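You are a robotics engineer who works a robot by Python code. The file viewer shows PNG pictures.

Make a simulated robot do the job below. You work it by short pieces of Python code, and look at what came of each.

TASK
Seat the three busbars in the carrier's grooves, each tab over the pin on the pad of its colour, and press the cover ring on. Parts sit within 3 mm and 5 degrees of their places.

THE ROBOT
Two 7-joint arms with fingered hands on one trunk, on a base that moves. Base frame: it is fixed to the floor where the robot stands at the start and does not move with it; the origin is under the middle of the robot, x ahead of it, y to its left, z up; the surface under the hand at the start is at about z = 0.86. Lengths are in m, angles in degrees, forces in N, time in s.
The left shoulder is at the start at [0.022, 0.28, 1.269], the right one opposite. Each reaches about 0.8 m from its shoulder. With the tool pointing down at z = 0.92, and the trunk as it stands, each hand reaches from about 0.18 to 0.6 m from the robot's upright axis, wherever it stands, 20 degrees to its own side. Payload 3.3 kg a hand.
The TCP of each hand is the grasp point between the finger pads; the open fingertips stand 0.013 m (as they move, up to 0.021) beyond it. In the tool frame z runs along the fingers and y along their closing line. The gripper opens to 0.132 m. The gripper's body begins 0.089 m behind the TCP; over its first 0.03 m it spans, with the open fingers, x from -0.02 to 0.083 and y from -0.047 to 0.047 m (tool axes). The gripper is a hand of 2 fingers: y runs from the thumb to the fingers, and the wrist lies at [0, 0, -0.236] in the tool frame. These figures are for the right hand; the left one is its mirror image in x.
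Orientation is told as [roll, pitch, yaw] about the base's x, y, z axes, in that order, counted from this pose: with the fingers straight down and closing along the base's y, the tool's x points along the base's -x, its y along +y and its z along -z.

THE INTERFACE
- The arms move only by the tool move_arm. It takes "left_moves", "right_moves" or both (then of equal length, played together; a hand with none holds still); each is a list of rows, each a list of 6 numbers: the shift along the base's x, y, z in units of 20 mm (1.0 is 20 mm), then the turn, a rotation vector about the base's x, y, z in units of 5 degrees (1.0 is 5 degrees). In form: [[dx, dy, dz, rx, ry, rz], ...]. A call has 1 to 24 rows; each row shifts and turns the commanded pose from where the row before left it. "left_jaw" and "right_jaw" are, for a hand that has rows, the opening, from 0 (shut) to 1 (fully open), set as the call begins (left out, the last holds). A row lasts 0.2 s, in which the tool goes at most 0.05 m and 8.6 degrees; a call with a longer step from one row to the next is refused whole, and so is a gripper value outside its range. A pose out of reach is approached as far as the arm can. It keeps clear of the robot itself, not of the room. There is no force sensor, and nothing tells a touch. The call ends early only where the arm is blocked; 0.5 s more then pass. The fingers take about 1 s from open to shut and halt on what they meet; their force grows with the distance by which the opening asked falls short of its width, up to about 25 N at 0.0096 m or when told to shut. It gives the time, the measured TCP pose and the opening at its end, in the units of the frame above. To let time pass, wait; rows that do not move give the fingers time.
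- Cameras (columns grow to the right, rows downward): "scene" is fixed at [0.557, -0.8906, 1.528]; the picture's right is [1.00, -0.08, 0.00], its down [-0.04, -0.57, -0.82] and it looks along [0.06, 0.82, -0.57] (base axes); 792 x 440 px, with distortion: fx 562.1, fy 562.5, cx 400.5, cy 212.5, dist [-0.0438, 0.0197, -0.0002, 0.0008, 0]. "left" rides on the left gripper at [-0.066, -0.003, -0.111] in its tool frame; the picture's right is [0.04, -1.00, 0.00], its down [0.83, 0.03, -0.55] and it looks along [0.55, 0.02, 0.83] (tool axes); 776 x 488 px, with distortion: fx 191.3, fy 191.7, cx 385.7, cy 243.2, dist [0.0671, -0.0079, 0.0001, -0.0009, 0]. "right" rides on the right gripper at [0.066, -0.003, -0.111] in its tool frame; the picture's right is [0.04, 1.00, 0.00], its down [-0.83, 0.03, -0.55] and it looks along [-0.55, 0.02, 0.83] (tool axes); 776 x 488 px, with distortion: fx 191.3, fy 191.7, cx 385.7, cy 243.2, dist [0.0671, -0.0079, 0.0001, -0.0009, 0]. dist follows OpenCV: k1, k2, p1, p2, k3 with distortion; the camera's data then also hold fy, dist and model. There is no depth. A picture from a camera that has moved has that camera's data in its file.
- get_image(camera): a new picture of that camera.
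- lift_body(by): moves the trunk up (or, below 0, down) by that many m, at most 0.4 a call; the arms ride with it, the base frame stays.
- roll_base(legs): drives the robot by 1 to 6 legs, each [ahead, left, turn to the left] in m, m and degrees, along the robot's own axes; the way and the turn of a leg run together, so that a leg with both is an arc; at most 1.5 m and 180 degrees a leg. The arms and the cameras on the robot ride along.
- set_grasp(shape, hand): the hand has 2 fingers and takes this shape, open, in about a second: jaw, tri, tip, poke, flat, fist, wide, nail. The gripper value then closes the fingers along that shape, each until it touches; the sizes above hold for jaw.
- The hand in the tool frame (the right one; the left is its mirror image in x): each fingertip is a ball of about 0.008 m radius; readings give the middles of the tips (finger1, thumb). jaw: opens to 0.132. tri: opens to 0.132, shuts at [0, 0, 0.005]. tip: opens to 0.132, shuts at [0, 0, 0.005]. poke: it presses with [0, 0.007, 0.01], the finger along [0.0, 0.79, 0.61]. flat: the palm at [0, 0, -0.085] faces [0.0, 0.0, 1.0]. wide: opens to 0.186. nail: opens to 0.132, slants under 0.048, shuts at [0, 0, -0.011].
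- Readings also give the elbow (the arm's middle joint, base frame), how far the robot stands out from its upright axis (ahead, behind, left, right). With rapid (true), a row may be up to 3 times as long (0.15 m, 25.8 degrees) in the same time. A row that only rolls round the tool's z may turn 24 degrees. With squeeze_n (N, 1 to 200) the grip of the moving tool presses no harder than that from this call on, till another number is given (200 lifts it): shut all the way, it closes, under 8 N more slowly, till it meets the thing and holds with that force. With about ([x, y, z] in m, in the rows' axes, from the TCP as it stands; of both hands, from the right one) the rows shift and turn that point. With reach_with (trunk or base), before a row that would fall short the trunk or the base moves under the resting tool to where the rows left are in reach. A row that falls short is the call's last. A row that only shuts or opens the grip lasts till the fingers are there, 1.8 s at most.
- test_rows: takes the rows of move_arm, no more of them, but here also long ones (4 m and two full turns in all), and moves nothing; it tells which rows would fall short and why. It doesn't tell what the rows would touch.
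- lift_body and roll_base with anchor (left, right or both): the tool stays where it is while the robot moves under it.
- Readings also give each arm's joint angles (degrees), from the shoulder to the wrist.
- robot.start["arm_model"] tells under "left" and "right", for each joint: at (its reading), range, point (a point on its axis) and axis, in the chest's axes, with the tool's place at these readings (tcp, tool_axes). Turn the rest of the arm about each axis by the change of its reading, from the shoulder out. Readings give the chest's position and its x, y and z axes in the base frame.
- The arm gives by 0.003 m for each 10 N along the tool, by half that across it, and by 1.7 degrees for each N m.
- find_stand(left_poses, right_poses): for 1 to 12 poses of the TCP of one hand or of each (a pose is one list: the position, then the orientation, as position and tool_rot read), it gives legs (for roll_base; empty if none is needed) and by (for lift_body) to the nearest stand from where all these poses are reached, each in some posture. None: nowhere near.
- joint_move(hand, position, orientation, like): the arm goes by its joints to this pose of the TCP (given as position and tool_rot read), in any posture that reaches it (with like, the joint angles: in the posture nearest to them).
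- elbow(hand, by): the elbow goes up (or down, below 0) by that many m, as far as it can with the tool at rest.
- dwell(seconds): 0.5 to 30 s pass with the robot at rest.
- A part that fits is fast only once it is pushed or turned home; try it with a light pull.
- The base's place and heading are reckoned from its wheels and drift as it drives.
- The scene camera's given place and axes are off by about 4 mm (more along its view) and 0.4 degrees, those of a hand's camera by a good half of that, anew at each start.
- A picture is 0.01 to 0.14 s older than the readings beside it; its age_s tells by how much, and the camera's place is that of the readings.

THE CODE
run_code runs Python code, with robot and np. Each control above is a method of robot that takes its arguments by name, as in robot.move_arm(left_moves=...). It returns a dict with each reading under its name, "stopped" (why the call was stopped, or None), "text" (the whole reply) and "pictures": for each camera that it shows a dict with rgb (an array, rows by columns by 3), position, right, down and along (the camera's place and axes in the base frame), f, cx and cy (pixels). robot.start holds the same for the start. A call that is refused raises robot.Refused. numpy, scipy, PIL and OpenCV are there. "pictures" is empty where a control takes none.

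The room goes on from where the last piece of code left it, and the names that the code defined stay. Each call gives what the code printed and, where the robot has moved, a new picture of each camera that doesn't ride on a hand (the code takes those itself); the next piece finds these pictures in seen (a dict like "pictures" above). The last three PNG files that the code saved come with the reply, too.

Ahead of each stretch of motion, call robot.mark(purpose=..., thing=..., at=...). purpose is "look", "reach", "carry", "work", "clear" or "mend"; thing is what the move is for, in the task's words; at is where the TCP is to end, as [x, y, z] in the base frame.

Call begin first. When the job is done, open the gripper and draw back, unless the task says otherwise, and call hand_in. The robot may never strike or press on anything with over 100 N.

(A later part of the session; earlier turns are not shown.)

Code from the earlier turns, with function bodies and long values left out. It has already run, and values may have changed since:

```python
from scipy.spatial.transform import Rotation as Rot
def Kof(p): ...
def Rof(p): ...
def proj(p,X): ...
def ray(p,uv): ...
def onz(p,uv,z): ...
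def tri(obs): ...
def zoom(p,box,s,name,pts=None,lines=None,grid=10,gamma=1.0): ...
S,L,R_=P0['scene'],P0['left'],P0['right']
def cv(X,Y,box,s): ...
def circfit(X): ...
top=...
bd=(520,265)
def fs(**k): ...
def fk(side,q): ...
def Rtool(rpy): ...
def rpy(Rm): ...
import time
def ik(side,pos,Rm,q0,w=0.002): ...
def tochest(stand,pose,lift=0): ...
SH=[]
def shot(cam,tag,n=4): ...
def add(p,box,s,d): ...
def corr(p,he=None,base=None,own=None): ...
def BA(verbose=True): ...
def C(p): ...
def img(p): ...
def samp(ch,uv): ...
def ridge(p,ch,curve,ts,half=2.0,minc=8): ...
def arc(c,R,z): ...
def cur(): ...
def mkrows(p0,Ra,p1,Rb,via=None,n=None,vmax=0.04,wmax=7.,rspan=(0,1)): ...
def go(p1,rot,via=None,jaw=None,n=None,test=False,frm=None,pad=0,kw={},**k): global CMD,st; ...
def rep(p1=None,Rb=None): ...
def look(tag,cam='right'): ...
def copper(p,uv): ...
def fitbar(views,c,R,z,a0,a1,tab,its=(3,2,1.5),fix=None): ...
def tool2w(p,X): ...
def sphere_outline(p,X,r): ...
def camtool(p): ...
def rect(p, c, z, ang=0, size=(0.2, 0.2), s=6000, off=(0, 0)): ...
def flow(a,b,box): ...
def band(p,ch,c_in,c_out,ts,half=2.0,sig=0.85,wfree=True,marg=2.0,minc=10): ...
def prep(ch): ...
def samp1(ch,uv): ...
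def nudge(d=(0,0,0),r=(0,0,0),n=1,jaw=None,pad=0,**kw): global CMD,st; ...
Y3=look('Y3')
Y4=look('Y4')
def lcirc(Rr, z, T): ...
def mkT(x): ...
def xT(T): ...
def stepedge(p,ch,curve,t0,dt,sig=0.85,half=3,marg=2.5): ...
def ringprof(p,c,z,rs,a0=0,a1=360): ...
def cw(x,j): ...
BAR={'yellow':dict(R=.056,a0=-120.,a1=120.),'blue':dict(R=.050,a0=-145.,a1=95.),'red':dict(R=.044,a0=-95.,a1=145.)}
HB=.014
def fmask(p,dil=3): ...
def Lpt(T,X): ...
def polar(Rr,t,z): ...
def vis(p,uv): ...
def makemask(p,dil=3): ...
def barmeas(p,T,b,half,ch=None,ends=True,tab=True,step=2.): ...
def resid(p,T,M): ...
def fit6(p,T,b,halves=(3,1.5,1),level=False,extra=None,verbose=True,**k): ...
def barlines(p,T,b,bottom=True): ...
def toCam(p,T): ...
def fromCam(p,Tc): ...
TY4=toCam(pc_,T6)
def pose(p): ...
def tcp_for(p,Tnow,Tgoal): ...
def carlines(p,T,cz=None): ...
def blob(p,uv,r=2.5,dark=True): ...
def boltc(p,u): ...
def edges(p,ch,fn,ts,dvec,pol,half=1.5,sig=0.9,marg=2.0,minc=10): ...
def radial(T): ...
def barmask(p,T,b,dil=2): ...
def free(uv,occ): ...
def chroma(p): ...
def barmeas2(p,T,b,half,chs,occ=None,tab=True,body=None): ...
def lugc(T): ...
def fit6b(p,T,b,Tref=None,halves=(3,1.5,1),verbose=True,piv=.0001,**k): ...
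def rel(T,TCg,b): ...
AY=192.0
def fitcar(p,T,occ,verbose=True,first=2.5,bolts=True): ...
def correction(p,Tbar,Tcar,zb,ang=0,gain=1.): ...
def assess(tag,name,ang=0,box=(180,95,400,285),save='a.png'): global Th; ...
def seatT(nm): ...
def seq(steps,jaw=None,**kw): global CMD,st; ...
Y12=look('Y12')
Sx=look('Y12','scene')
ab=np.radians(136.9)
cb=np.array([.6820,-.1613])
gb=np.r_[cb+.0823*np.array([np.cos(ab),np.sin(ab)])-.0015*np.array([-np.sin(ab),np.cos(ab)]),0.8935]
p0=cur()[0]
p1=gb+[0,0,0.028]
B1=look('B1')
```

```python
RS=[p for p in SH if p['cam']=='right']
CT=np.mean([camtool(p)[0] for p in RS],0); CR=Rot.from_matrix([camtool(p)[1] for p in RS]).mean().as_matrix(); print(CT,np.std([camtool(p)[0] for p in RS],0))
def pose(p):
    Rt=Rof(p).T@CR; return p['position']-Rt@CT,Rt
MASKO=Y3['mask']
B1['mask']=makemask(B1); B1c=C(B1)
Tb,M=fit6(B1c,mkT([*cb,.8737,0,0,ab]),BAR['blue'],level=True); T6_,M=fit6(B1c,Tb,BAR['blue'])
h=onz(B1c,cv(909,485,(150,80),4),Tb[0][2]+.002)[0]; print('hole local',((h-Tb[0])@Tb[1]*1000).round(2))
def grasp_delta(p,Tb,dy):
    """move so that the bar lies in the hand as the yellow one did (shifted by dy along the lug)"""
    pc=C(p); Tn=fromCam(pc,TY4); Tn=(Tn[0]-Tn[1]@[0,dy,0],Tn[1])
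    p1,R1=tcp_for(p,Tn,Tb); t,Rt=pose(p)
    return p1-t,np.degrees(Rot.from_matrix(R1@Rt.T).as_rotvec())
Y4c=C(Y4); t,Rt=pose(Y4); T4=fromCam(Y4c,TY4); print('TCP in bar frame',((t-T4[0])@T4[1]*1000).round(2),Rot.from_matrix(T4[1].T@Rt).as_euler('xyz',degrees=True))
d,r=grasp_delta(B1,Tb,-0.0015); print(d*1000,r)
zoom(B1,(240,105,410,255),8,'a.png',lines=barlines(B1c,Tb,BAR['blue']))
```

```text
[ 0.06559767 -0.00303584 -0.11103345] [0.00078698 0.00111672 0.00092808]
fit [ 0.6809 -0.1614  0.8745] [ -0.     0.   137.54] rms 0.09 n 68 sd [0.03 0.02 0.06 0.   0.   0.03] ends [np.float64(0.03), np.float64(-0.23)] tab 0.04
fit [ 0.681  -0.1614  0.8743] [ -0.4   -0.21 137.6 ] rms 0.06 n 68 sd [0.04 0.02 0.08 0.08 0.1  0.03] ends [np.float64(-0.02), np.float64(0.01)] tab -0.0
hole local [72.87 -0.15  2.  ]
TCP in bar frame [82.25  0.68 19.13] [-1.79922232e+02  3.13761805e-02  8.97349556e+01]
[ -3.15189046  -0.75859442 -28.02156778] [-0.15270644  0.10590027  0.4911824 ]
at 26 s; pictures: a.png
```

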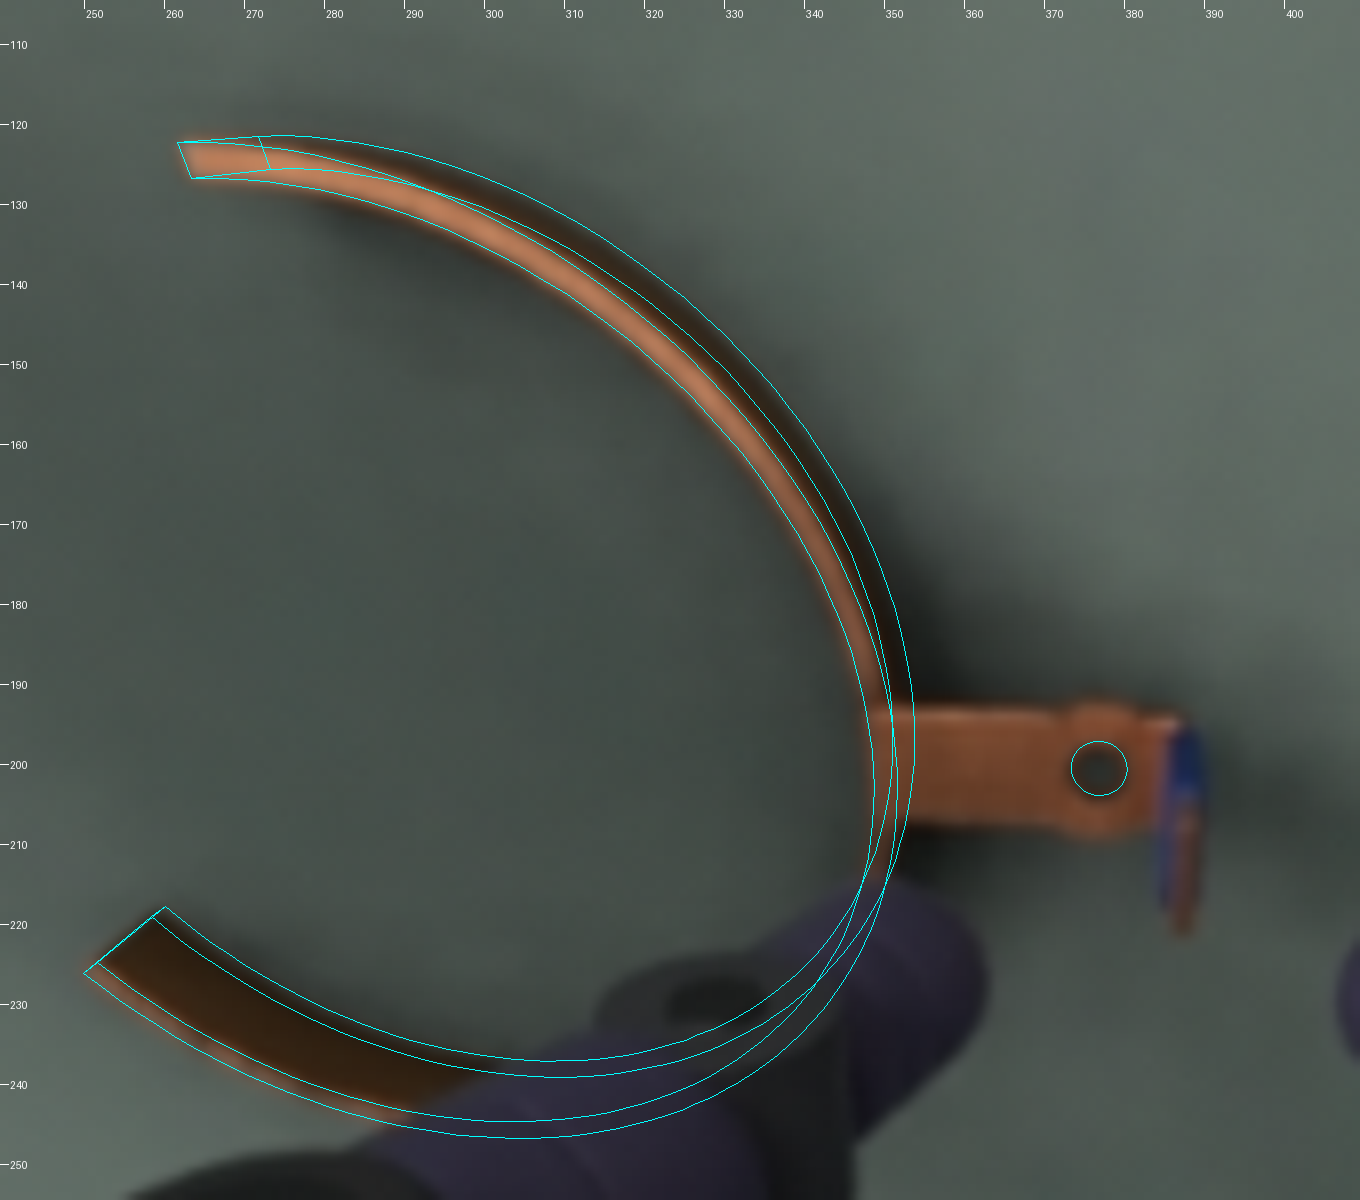

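```python
d,r=grasp_delta(B1,Tb,-0.002); t,Rt=pose(B1); print(((t+d-Tb[0])@Tb[1]*1000).round(2))
w=np.array([.25,.35,.27,.13]); wl=np.array([.5,.4,.1,0])
seq([(d[0]*a,d[1]*a,(d[2]+.0003)*b,*(r*a)) for a,b in zip(wl,w)])
B2=look('B2'); B2['mask']=makemask(B2); B2c=C(B2)
Tb2,M=fit6(B2c,Tb,BAR['blue'],level=True,halves=(5,2,1)); t,Rt=pose(B2); off=(t-Tb2[0])@Tb2[1]*1000; print('TCP in bar',off.round(2))
if abs(off[0]-82.3)<2 and abs(off[1]+1)<2 and abs(off[2]-19.3)<2.2:
    seq([(0,0,0)],jaw=0.0)
    B3=look('B3'); B3['mask']=makemask(B3); B3c=C(B3)
    Tb3,M=fit6(B3c,Tb2,BAR['blue']); TB3=toCam(B3c,Tb3)
    zoom(B3,(180,105,420,285),6,'a.png',lines=barlines(B3c,Tb3,BAR['blue'],False))
else: zoom(B2,(180,105,420,285),6,'a.png',lines=barlines(B2c,Tb2,BAR['blue'],False))
```

```text
[82.25 -1.32 19.13]
t 27.4 stopped None pos [0.6221, -0.1046, 0.8925] rot [0.0, -0.2, 47.4] w 0.0292 tips [[0.0, 0.023, 0.0051], [0.0, -0.0228, 0.0046]] q [94.7, 26.1, -115.4, 99.6, -65.9, -0.4, 45.1] base [0.1907, -0.027, 19.8] chest [0.1964, -0.025, 1.274]
fit [ 0.681  -0.1619  0.8736] [ -0.     0.   137.14] rms 0.11 n 60 sd [0.03 0.03 0.05 0.   0.   0.03] ends [np.float64(-0.21), np.float64(0.02)] tab 0.11
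TCP in bar [82.24 -1.45 18.22]
t 28.9 stopped None pos [0.6222, -0.1049, 0.8927] rot [0.0, -0.2, 47.4] w 0.0014 tips [[0.0005, 0.0097, 0.0039], [-0.0002, -0.0057, 0.004]] q [94.7, 26.2, -115.4, 99.6, -65.9, -0.5, 45.1] base [0.1907, -0.027, 19.8] chest [0.1964, -0.0251, 1.274]
fit [ 0.6791 -0.1605  0.8739] [ -0.43  -0.62 136.95] rms 0.07 n 68 sd [0.05 0.04 0.07 0.07 0.12 0.07] ends [np.float64(0.02)] tab -0.03
at 29 s; pictures: scene, a.png
```

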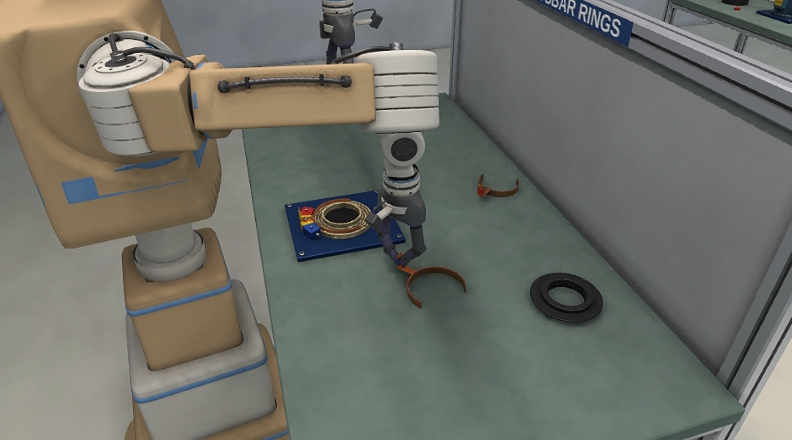

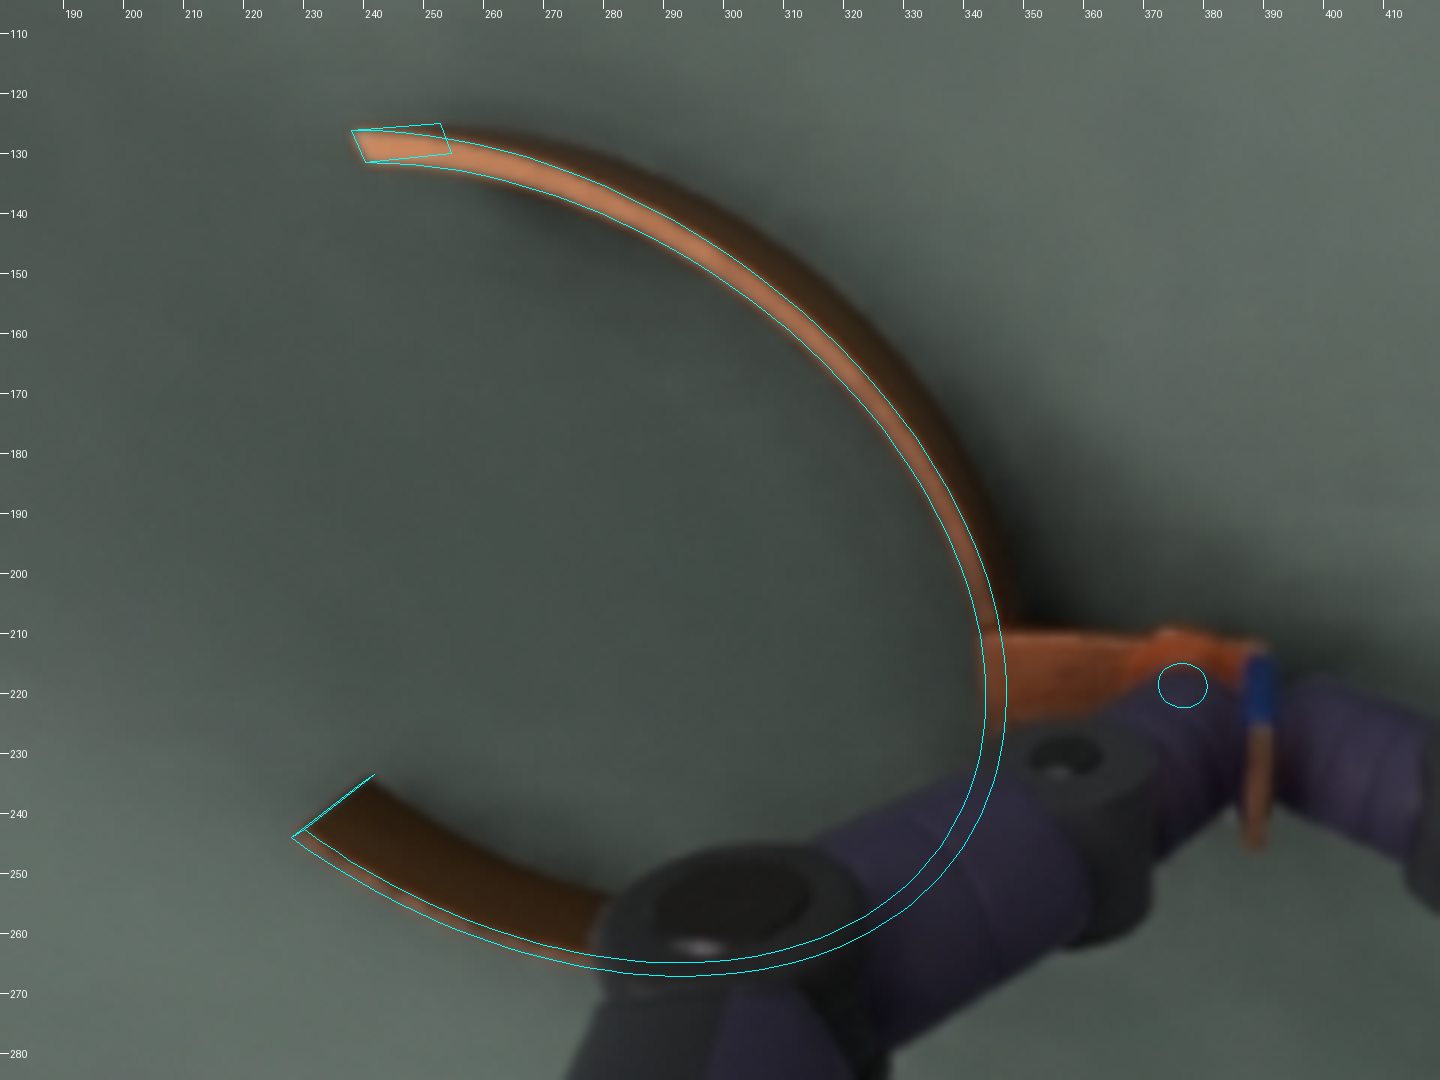

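```python
robot.mark(purpose='carry',thing='blue busbar',at=[0.451,0.005,0.906])
p0,Ra=cur(); go(p0+[0,0,0.05],Ra,frm=(p0,Ra),vmax=0.015)
B4=look('B4'); B4['mask']=B3['mask']; B4c=C(B4)
T4,M=fit6(B4c,fromCam(B4c,TB3),BAR['blue'],halves=(4,2,1)); T4b,M=fit6b(B4c,T4,BAR['blue'],T4)
print(np.degrees(Rot.from_matrix(TB3[1].T@toCam(B4c,T4)[1]).as_rotvec()).round(2),(lugc(toCam(B4c,T4))-lugc(TB3))*1000)
zoom(B4,(180,105,420,285),6,'a.png',lines=barlines(B4c,T4,BAR['blue'],False))
```

```text
t 30.5 stopped None pos [0.6213, -0.1056, 0.9445] rot [0.1, -0.2, 47.4] w 0.0014 tips [[-0.0001, 0.0093, 0.0041], [-0.0002, -0.0057, 0.004]] q [101.0, 27.8, -111.7, 104.0, -71.3, 4.7, 47.8] base [0.1907, -0.027, 19.8] chest [0.1964, -0.0251, 1.274]
   err mm [-0.9 -0.7  1.8] deg [0.07 0.07 0.  ]
fit [ 0.6795 -0.1598  0.923 ] [ 1.0000e-02 -1.8100e+00  1.3701e+02] rms 0.12 n 60 sd [0.05 0.03 0.09 0.06 0.09 0.04] ends [np.float64(-0.02), np.float64(0.02)] tab -0.07
fit [ 0.6796 -0.1598  0.9229] [ 9.0000e-02 -1.8900e+00  1.3717e+02] sd [0.04 0.03 0.08 0.08 0.06 0.06] {'band': (41, -0.06, 0.06), 'end': (3, -0.05, 0.07), 'endv': (5, 0.08, 0.07), 'sil_i': (41, 0.15, 0.06), 'sil_o': (19, -0.0, 0.09)} [-0.1  -0.16  0.03]
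[ 0.51 -1.14  0.05] [-0.16051504 -0.08791335  0.49350747]
at 30 s; pictures: scene, a.png
```

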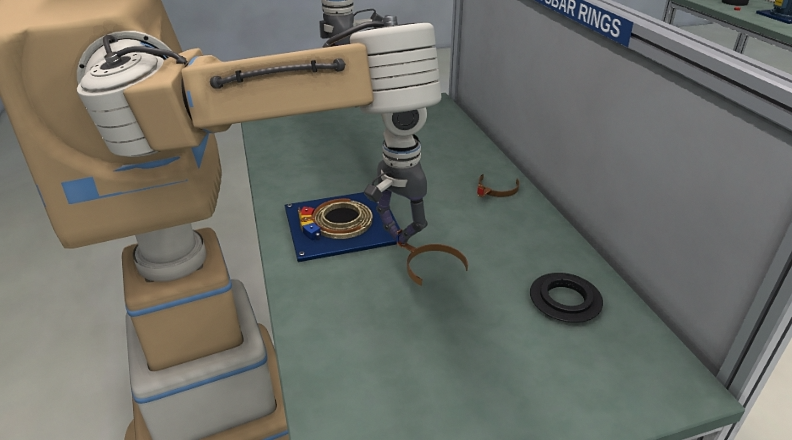

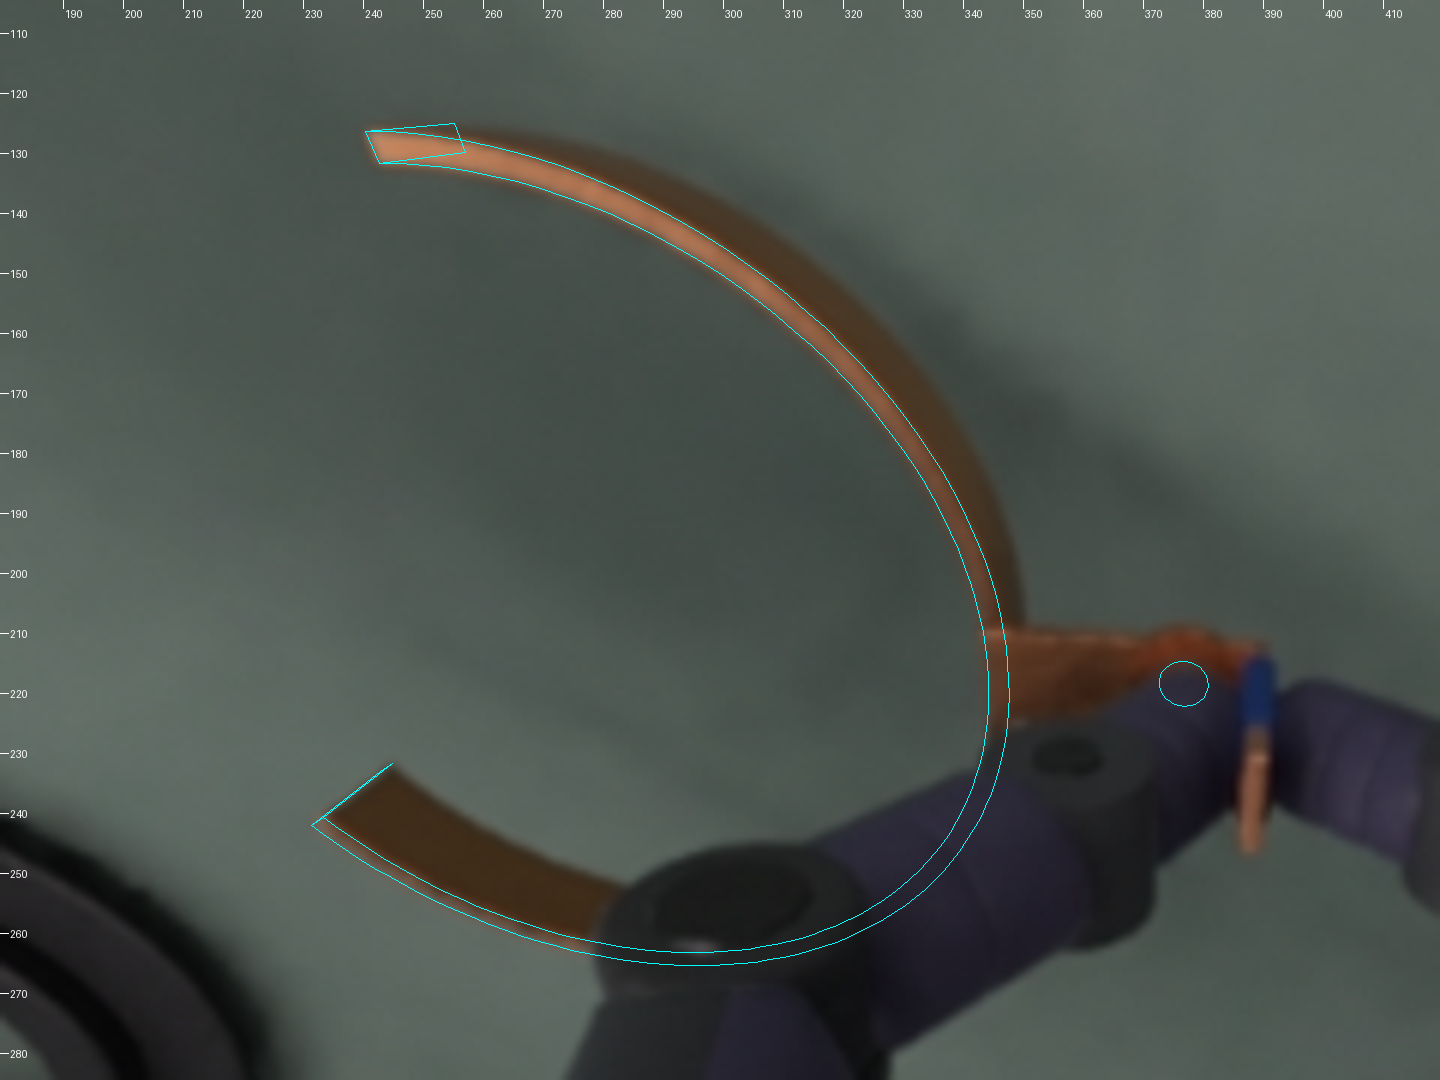

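```python
Thr=toCam(B4c,T4); Th=Thr; MASK=B3['mask']
Tg=mkT([.5165,.0541,.8802+.0125+HB,0,0,np.radians(AY+25)])
p1,R1=tcp_for(B4,T4,Tg); print(p1,rpy(R1))
p0,Ra=pose(B4); p0=(p0+cur()[0])/2
via=[[0.59,-0.087,0.955],[0.50,-0.03,0.955],[p1[0]+0.010,p1[1]-0.007,0.944],p1+[0,0,0.008]]
go(p1,R1,via=via,frm=(p0,Ra),vmax=0.03,wmax=7.5,rspan=(0,0.92))
time.sleep(0.6)
p,Tb,Tc=assess('B5','blue',25)
```

```text
[0.45190892 0.00692425 0.92456546] [ -1.70178277  -0.27064694 127.24318522]
t 34.9 stopped None pos [0.4506, 0.0049, 0.9232] rot [-1.7, 0.0, 127.3] w 0.0012 tips [[-0.0001, 0.0093, 0.0041], [-0.0002, -0.0057, 0.004]] q [99.6, -4.0, -110.6, 115.9, -67.4, -2.9, 10.6] base [0.1907, -0.027, 19.8] chest [0.1943, -0.0238, 1.2741]
   err mm [-1.3 -2.  -1.4] deg [-0.22 -0.16  0.06]
fit [0.5153 0.0535 0.9054] [   1.04   -0.3  -143.17] sd [0.07 0.09 0.15 0.12 0.09 0.08] {'band': (21, -0.02, 0.13), 'end': (3, 0.02, 0.05), 'endv': (5, -0.12, 0.03), 'sil_i': (41, 0.01, 0.26), 'sil_o': (19, -0.01, 0.11)} [-0.42  0.31  0.15]
car [0.5156 0.0545 0.8806] [-2.2000e-01 -7.0000e-02 -1.6798e+02] {'bolt_fl': (2, 0.06, 0.18), 'bolt_nl': (2, 0.01, 0.11), 'bolt_nr': (2, 0.11, 0.0), 'r36': (47, 0.1, 0.2), 'r39': (60, -0.0, 0.28), 'r54': (17, -0.11, 0.2), 'r61': (40, -0.05, 0.25)}
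 centre mm [ 0.82  0.59 24.8 ] rot [ 1.27 -0.33 -0.19] 
  bottom radial err [-1.26 -1.21 -0.82 -0.21  0.44  0.98  1.24  1.18  0.82] 
  bottom z [ 9.9  9.7  9.7 10.1 10.6 11.2 11.7 11.9 11.9]  hole [ 0.82  0.35 25.22]
  turned in hand [ 0.82 -0.52 -0.24]
at 35 s; pictures: scene, a.png
```

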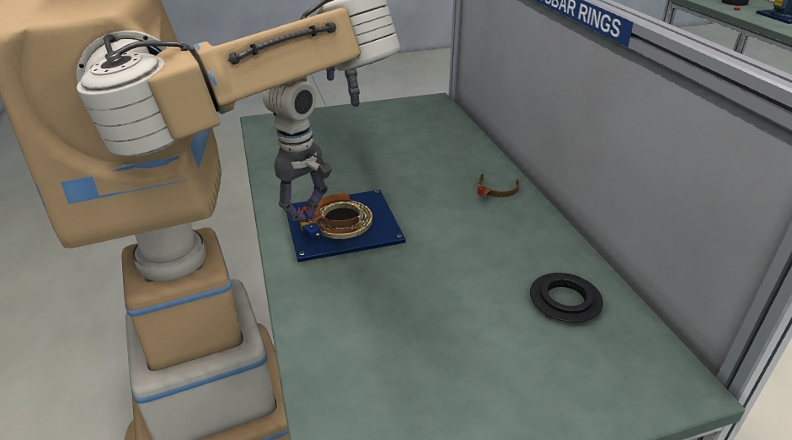

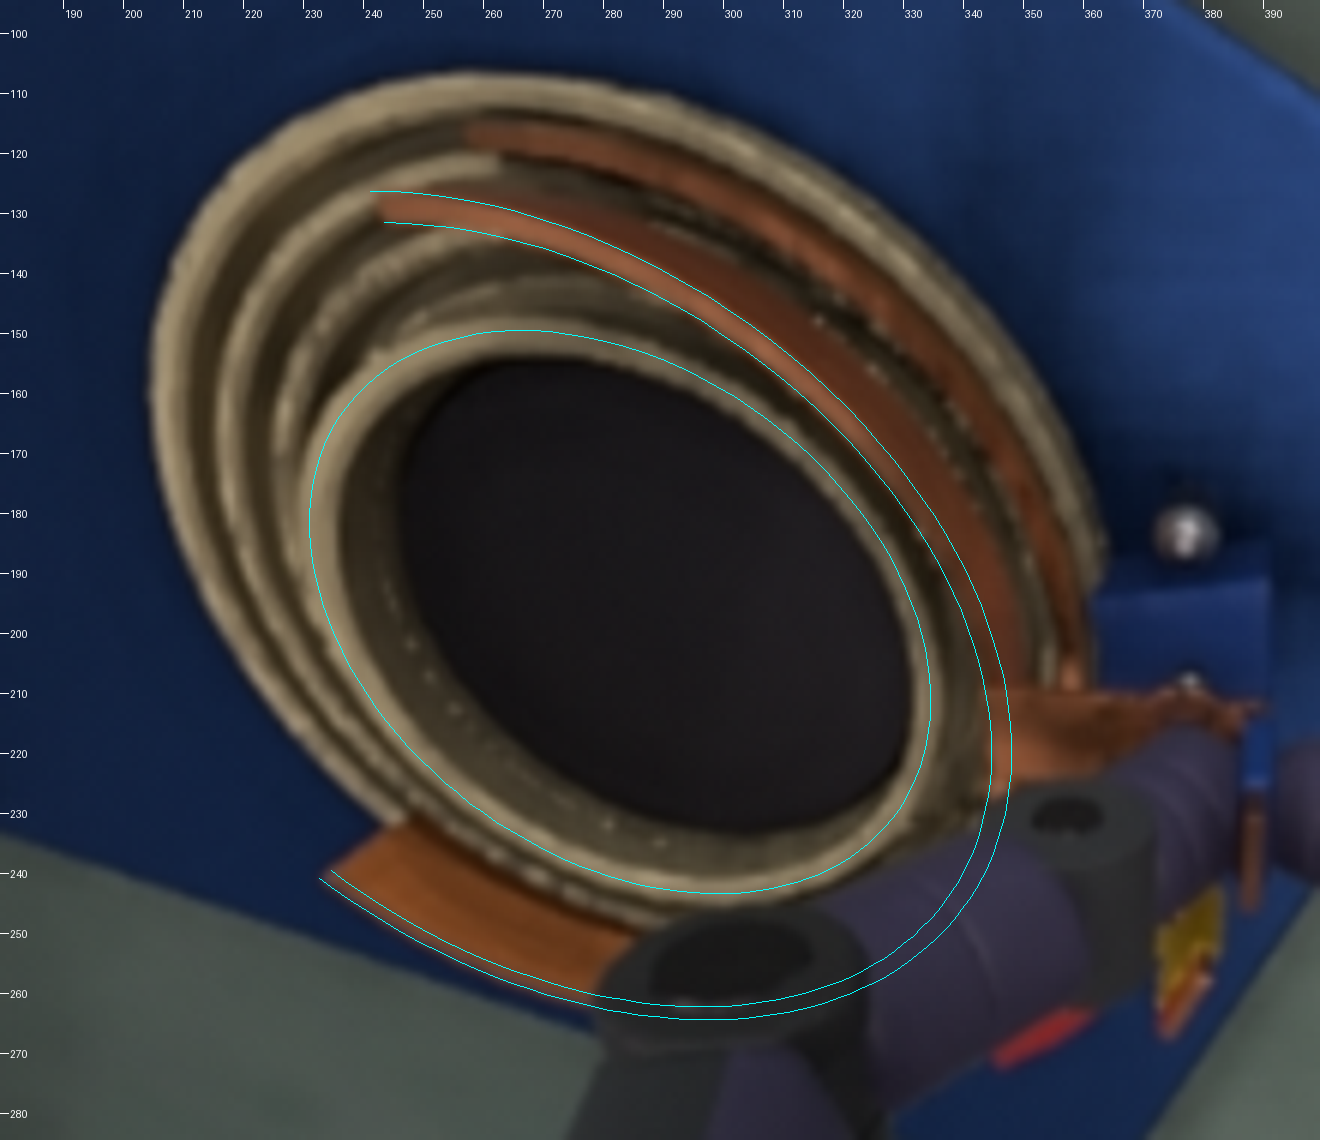

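```python
d,r=correction(p,Tb,Tc,0.0018,25); print(d*1000,r)
r=r*np.array([1.1,1.1,1])
seq([(d[0]*a,d[1]*a,d[2]*b,*(r*a)) for a,b in zip((.5,.5,0),(.3,.4,.3))])
time.sleep(0.3)
p,Tb,Tc=assess('B6','blue',25)
```

```text
[ 0.58340384  0.41218982 -9.44361777] [1.21047717 0.49500944 0.1809301 ]
t 35.8 stopped None pos [0.4527, 0.007, 0.9147] rot [-2.0, -1.1, 127.2] w 0.0012 tips [[-0.0001, 0.0093, 0.0041], [-0.0002, -0.0057, 0.004]] q [98.1, -3.1, -111.7, 115.5, -66.2, -4.8, 9.2] base [0.1907, -0.027, 19.8] chest [0.1943, -0.0238, 1.2741]
fit [0.5151 0.0536 0.8956] [  -0.35   -0.49 -143.07] sd [0.06 0.07 0.12 0.1  0.09 0.07] {'band': (21, -0.04, 0.11), 'end': (3, 0.01, 0.13), 'endv': (5, -0.08, 0.18), 'sil_i': (41, 0.08, 0.23), 'sil_o': (19, -0.01, 0.13)} [-0.07  0.13  0.17]
car [0.5145 0.0537 0.8799] [  -0.33   -0.21 -168.17] {'bolt_fl': (2, -0.02, 0.06), 'bolt_nl': (2, 0.03, 0.12), 'bolt_nr': (2, 0.09, 0.04), 'r36': (46, 0.02, 0.21), 'r39': (66, -0.04, 0.39), 'r54': (18, -0.08, 0.17), 'r61': (35, -0.03, 0.21)}
 centre mm [-0.39  0.29 15.72] rot [ 0.04 -0.44  0.1 ] 
  bottom radial err [ 0.06 -0.15 -0.32 -0.41 -0.39 -0.26 -0.06  0.15  0.32] 
  bottom z [1.4 1.5 1.7 1.9 2.  2.1 2.  1.9 1.7]  hole [-0.4   0.41 16.27]
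  turned in hand [ 0.56 -0.72  0.02]
at 36 s; pictures: scene, a.png
```

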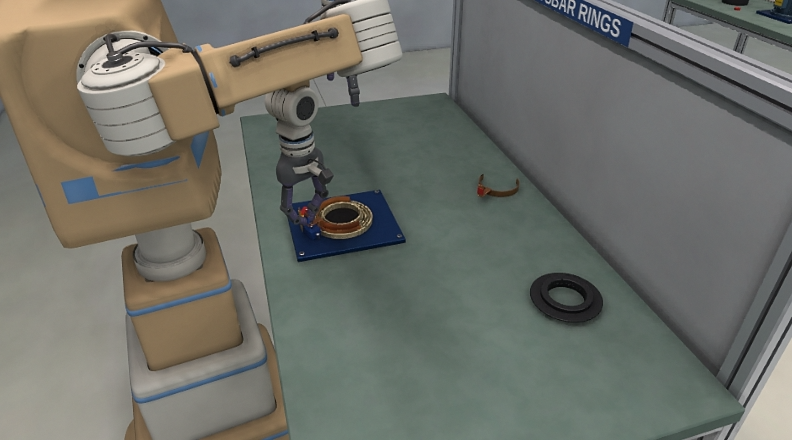

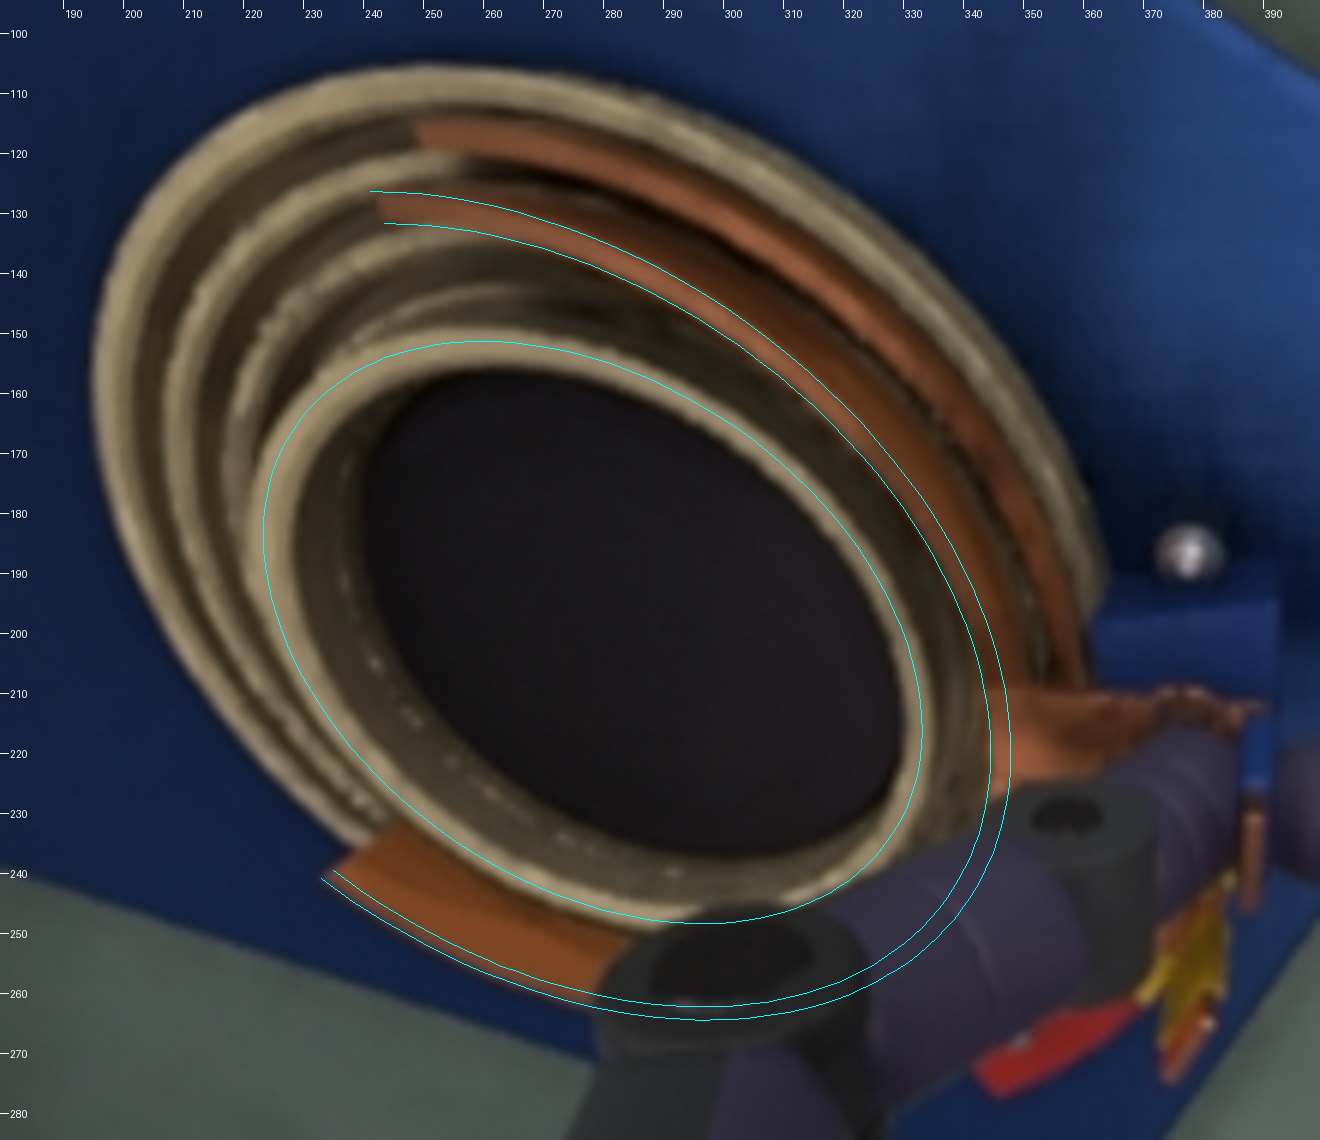

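```python
d,r=correction(p,Tb,Tc,0.0018,25); print(d*1000,r)
seq([(-0.0002,0,-0.001),(0,0,-0.002),(0,0,-0.002)])
p,Tb,Tc=assess('B7','blue',25)
```

```text
[-0.67350776  0.01526346 -0.52155523] [ 0.29175662 -0.32697152 -0.09880643]
t 36.9 stopped None pos [0.4521, 0.0075, 0.9087] rot [-2.2, -1.4, 127.4] w 0.0012 tips [[-0.0001, 0.0093, 0.0041], [-0.0001, -0.0035, 0.0039]] q [97.4, -2.9, -112.2, 115.1, -65.7, -5.7, 8.4] base [0.1907, -0.0271, 19.8] chest [0.1942, -0.0241, 1.2741]
fit [0.5167 0.054  0.8916] [-3.0000e-01  8.0000e-02 -1.4279e+02] sd [0.05 0.07 0.11 0.09 0.08 0.06] {'band': (25, -0.06, 0.09), 'end': (3, -0.02, 0.09), 'endv': (5, -0.03, 0.03), 'sil_i': (41, 0.13, 0.21), 'sil_o': (19, -0.04, 0.22)} [0.06 0.01 0.15]
car [0.5162 0.0539 0.8804] [  -0.26   -0.21 -167.91] {'bolt_fl': (2, -0.15, 0.1), 'bolt_nl': (2, 0.1, 0.14), 'bolt_nr': (2, -0.31, 0.07), 'r36': (46, -0.03, 0.2), 'r39': (61, 0.08, 0.31), 'r54': (20, -0.14, 0.14), 'r61': (39, -0.02, 0.17)}
 centre mm [-0.43  0.22 11.27] rot [0.02 0.15 0.12] 
  bottom radial err [ 0.25 -0.01 -0.27 -0.45 -0.52 -0.44 -0.25  0.02  0.27] 
  bottom z [-2.6 -2.7 -2.8 -2.8 -2.9 -2.9 -2.8 -2.8 -2.7]  hole [-0.43  0.38 11.08]
  turned in hand [ 0.77 -0.49  0.1 ]
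at 37 s; pictures: scene, a.png
```

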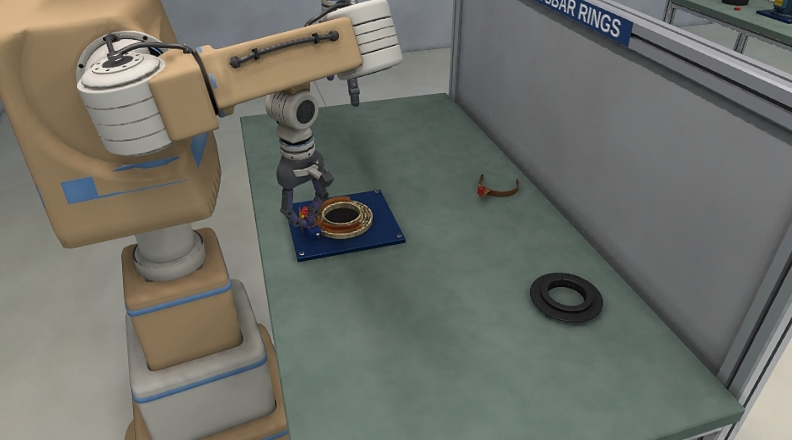

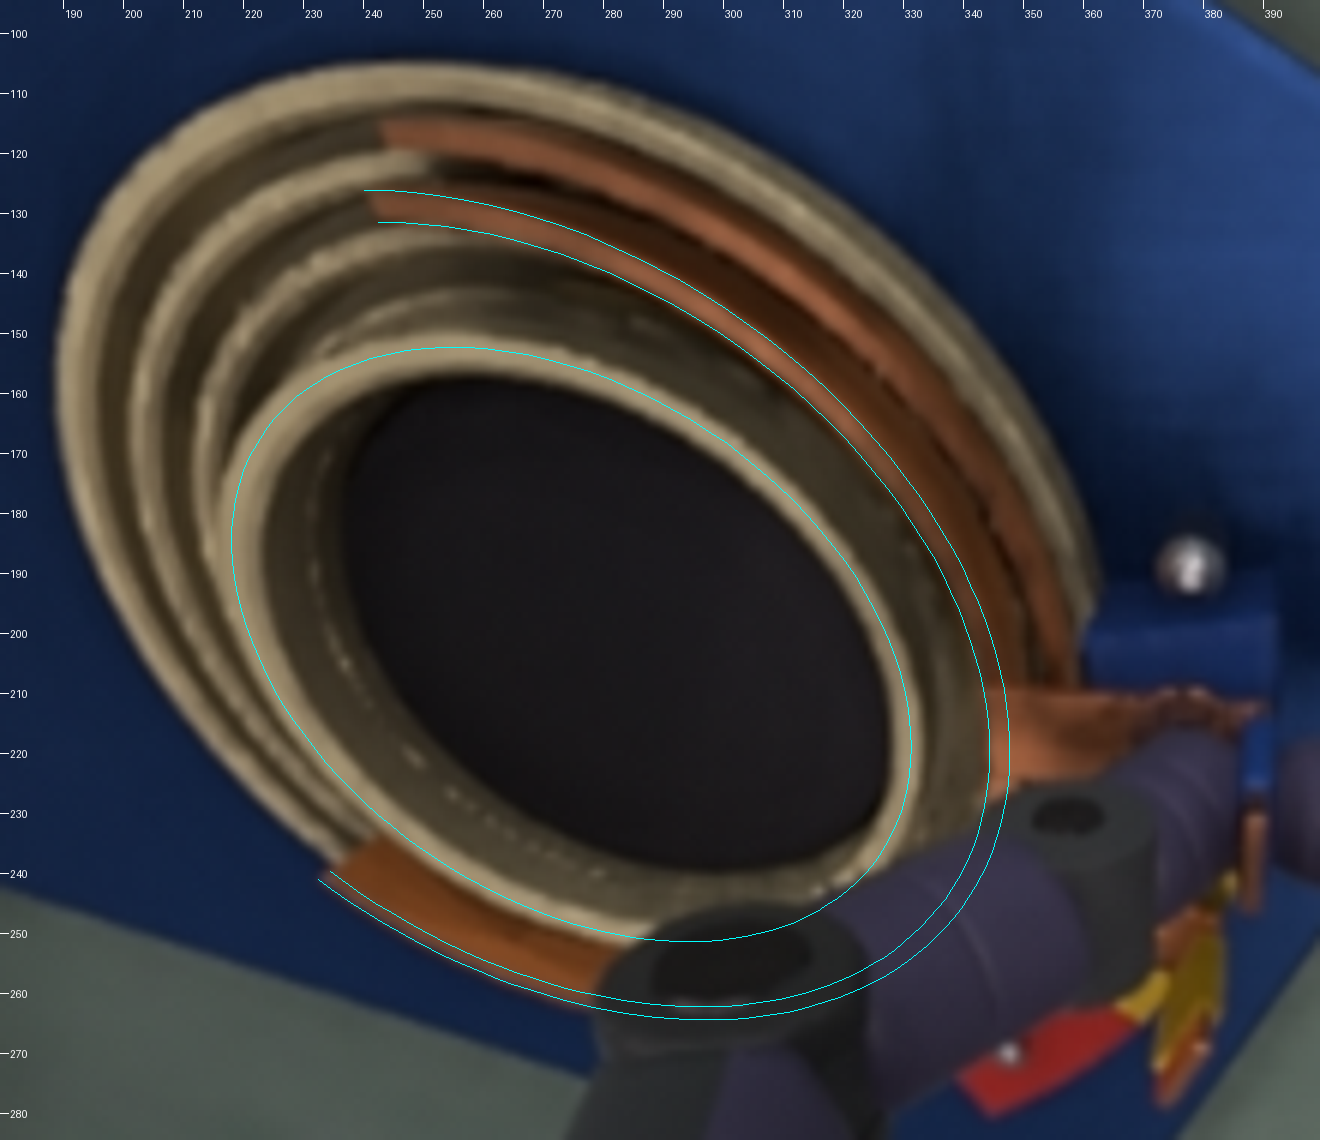

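```python
seq([(-0.0003,0,-0.0018),(0,0,-0.002),(0,0,-0.0014)])
p,Tb,Tc=assess('B8','blue',25)
```

```text
t 37.7 stopped None pos [0.4524, 0.0068, 0.9059] rot [-2.1, -1.2, 127.3] w 0.0012 tips [[-0.0001, 0.0093, 0.0041], [-0.0003, -0.0051, 0.0044]] q [96.7, -3.2, -112.7, 114.5, -65.6, -6.1, 8.1] base [0.1907, -0.027, 19.8] chest [0.1943, -0.0239, 1.2742]
fit [0.5173 0.0552 0.8882] [ 1.4000e-01 -5.8000e-01 -1.4268e+02] sd [0.05 0.07 0.12 0.1  0.09 0.06] {'band': (23, -0.03, 0.07), 'end': (3, 0.02, 0.11), 'endv': (5, 0.04, 0.1), 'sil_i': (41, 0.07, 0.2), 'sil_o': (8, -0.04, 0.28)} [0.08 0.05 0.15]
car [0.5167 0.0545 0.8818] [-1.2000e-01 -2.2000e-01 -1.6791e+02] {'bolt_fl': (2, -0.07, 0.11), 'bolt_nl': (2, 0.0, 0.16), 'bolt_nr': (2, -0.33, 0.11), 'r36': (46, -0.0, 0.29), 'r39': (59, 0.13, 0.21), 'r54': (20, -0.13, 0.17), 'r61': (40, -0.05, 0.21)}
 centre mm [-0.78 -0.19  6.45] rot [ 0.34 -0.42  0.22] 
  bottom radial err [ 0.61  0.38  0.04 -0.3  -0.57 -0.68 -0.61 -0.37 -0.03] 
  bottom z [-8.  -8.  -7.8 -7.6 -7.3 -7.2 -7.1 -7.1 -7.3]  hole [-0.78  0.1   6.99]
  turned in hand [ 1.12 -0.93  0.21]
at 38 s; pictures: scene, a.png
```

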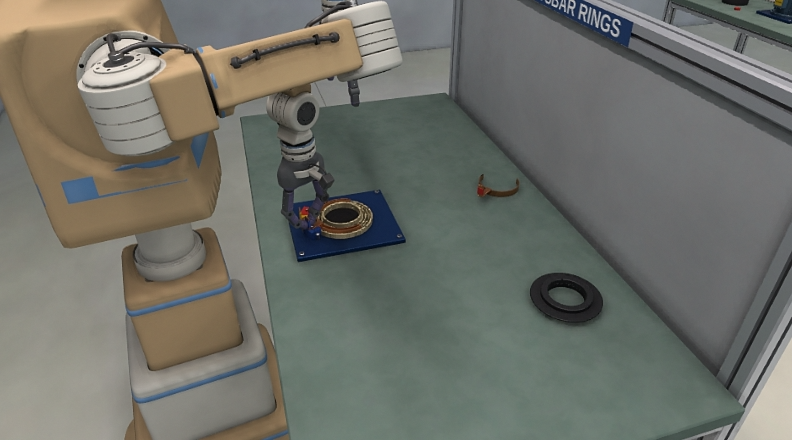

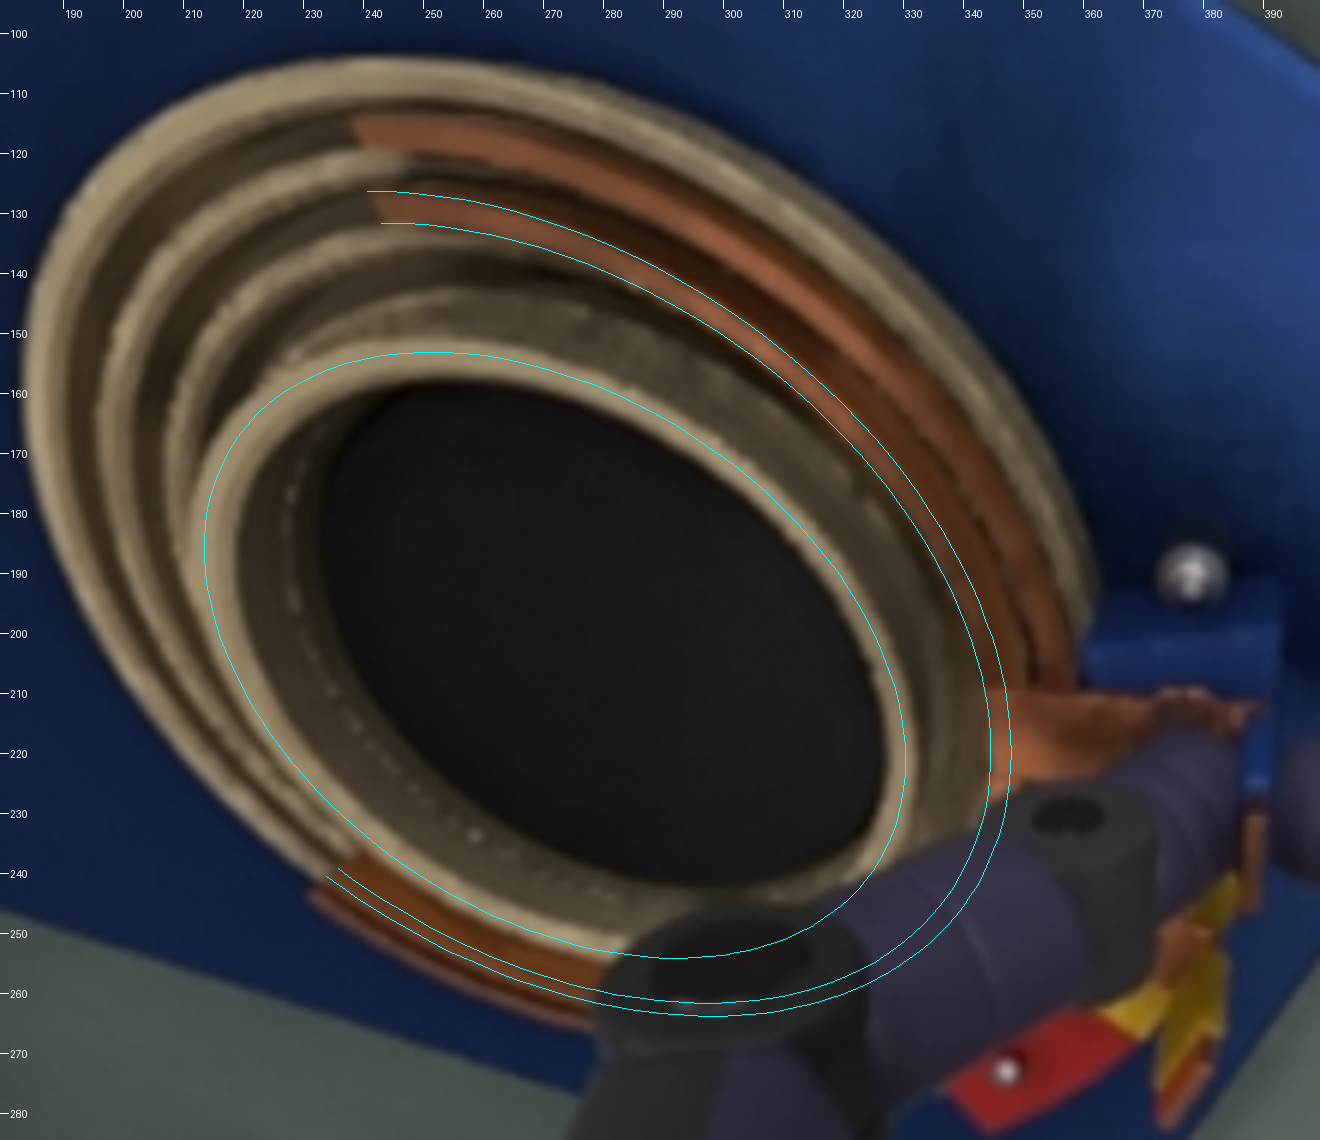

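```python
robot.mark(purpose='clear',thing='blue busbar',at=[0.46,0.0,0.96])
seq([(0,0,0)],jaw=0.22)
B9=look('B9'); SEATED=['yellow','blue']
zoom(B9,(170,95,420,295),6,'a.png')
Sc=C(S); Sx=look('B9','scene')
E=onz(Sc,[(241,117),(262,263),(287,438)],0.86); print(E)
nrm=np.array([-(E[2]-E[0])[1],(E[2]-E[0])[0]]); nrm/=np.linalg.norm(nrm); print(nrm,(E[:,:2]-[.1907,-.027])@nrm)
print('back',onz(Sc,[(448,94),(600,258),(744,412)],0.86))
print('moved?',flow(S,Sx,(465,165,530,205)),flow(S,Sx,(520,265,612,330)))
X=onz(Sc,top['red'],0.8737); cr,rr,e=circfit(X); print('red',cr,rr,[np.degrees(np.arctan2(*(X[i,:2]-cr)[::-1])).round(1) for i in (0,-1)])
out=[cv(x,y-565,bd,10) for x,y in [(100,840),(150,730),(260,665),(400,643),(600,690),(760,790),(830,940),(790,1060),(680,1125),(550,1143),(350,1100),(190,1010)]]
print('cover',circfit(onz(Sc,out,0.870))[:2])
poses2={'r_pre':[0.813,0.119,.94,0,0,136],'r_pick':[0.813,0.119,.893,0,0,136],'r_hov':[0.436,0.073,0.955,0,0,77],'r_put':[0.436,0.073,0.906,0,0,77],'c_pick':[0.902,-0.202,0.875,0,0,12],'c_mid':[0.62,-0.02,0.95,0,0,12],'c_hov':[0.517,0.054,0.94,0,0,12],'c_put':[0.517,0.054,0.895,0,0,12]}
for stand in [(0.191,-0.027,52),(0.198,-0.06,55)]:
    print(stand)
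    for k,v in poses2.items():
        pp,Rm=tochest(stand,v,0.005); q,e,mg=ik('right',pp,Rm,np.array([100,25,-110,90,-70,10,40.]))
        print('  ',k,pp.round(2),q.round(0),round(e,4),mg.min().round(0),mg.argmin()+1)
```

```text
t 39.0 stopped None pos [0.4515, 0.0074, 0.905] rot [-2.0, -1.3, 127.3] w 0.0303 tips [[-0.0003, 0.0229, 0.0051], [0.0002, -0.0236, 0.0049]] q [96.6, -3.2, -112.8, 114.6, -65.5, -6.3, 8.0] base [0.1907, -0.027, 19.8] chest [0.1943, -0.0238, 1.2741]
[[ 0.23028283  0.60064695  0.86      ]
 [ 0.3674606  -0.05840217  0.86      ]
 [ 0.44354883 -0.43218749  0.86      ]]
[0.97934009 0.20222016] [0.16568792 0.16675859 0.16568792]
back [[ 0.83736864  0.71499839  0.86      ]
 [ 1.0020825  -0.09682358  0.86      ]
 [ 1.07660304 -0.44734812  0.86      ]]
moved? [-0.   -0.02] [0.01 0.  ]
red [0.86841857 0.17610549] 0.04418790430545299 [np.float64(133.6), np.float64(8.7)]
cover (array([ 0.89832256, -0.20398545]), np.float64(0.0614266535066353))
(0.191, -0.027, 52)
   r_pre [ 0.5  -0.4  -0.33] [  97.   26. -126.   44.  -70.   27.  -62.] 0.0 14.0 5
   r_pick [ 0.5  -0.4  -0.37] [  88.   23. -122.   35.  -68.   25.  -66.] 0.0 16.0 5
   r_hov [ 0.23 -0.13 -0.32] [ 109.    7. -115.  134.  -61.   -1.   97.] 0.0 10.0 4
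   r_put [ 0.23 -0.13 -0.36] [  99.    7. -118.  129.  -63.  -10.   93.] 0.0 15.0 4
   c_pick [ 0.3  -0.67 -0.39] [  82.   68. -112.   44.  -66.   18.   21.] 0.0 18.0 5
   c_mid [ 0.27 -0.33 -0.32] [ 111.   56. -124.  134.  -70.   -3.  114.] 0.0 10.0 4
   c_hov [ 0.26 -0.21 -0.33] [ 106.   26. -119.  133.  -65.   -4.  142.] 0.0 11.0 4
   c_put [ 0.26 -0.21 -0.37] [  96.   26. -119.  128.  -65.  -12.  138.] 0.0 16.0 4
(0.198, -0.06, 55)
   r_pre [ 0.5  -0.4  -0.33] [  97.   25. -126.   43.  -70.   28.  -60.] 0.0 14.0 5
   r_pick [ 0.5  -0.4  -0.37] [  88.   22. -123.   34.  -68.   26.  -64.] 0.0 16.0 5
   r_hov [ 0.24 -0.12 -0.32] [ 109.    6. -114.  129.  -61.    1.   97.] 0.0 15.0 4
   r_put [ 0.25 -0.12 -0.36] [  99.    5. -118.  124.  -63.   -7.   93.] 0.0 20.0 4
   c_pick [ 0.29 -0.66 -0.39] [  83.   73. -109.   55.  -67.   13.   28.] 0.0 17.0 5
   c_mid [ 0.27 -0.32 -0.32] [ 111.   53. -123.  133.  -70.   -2.  119.] 0.0 11.0 4
   c_hov [ 0.28 -0.2  -0.33] [ 106.   24. -118.  129.  -65.   -2.  144.] 0.0 15.0 4
   c_put [ 0.28 -0.2  -0.37] [  96.   24. -119.  124.  -65.  -10.  140.] 0.0 19.0 5
at 39 s; pictures: scene, a.png
```

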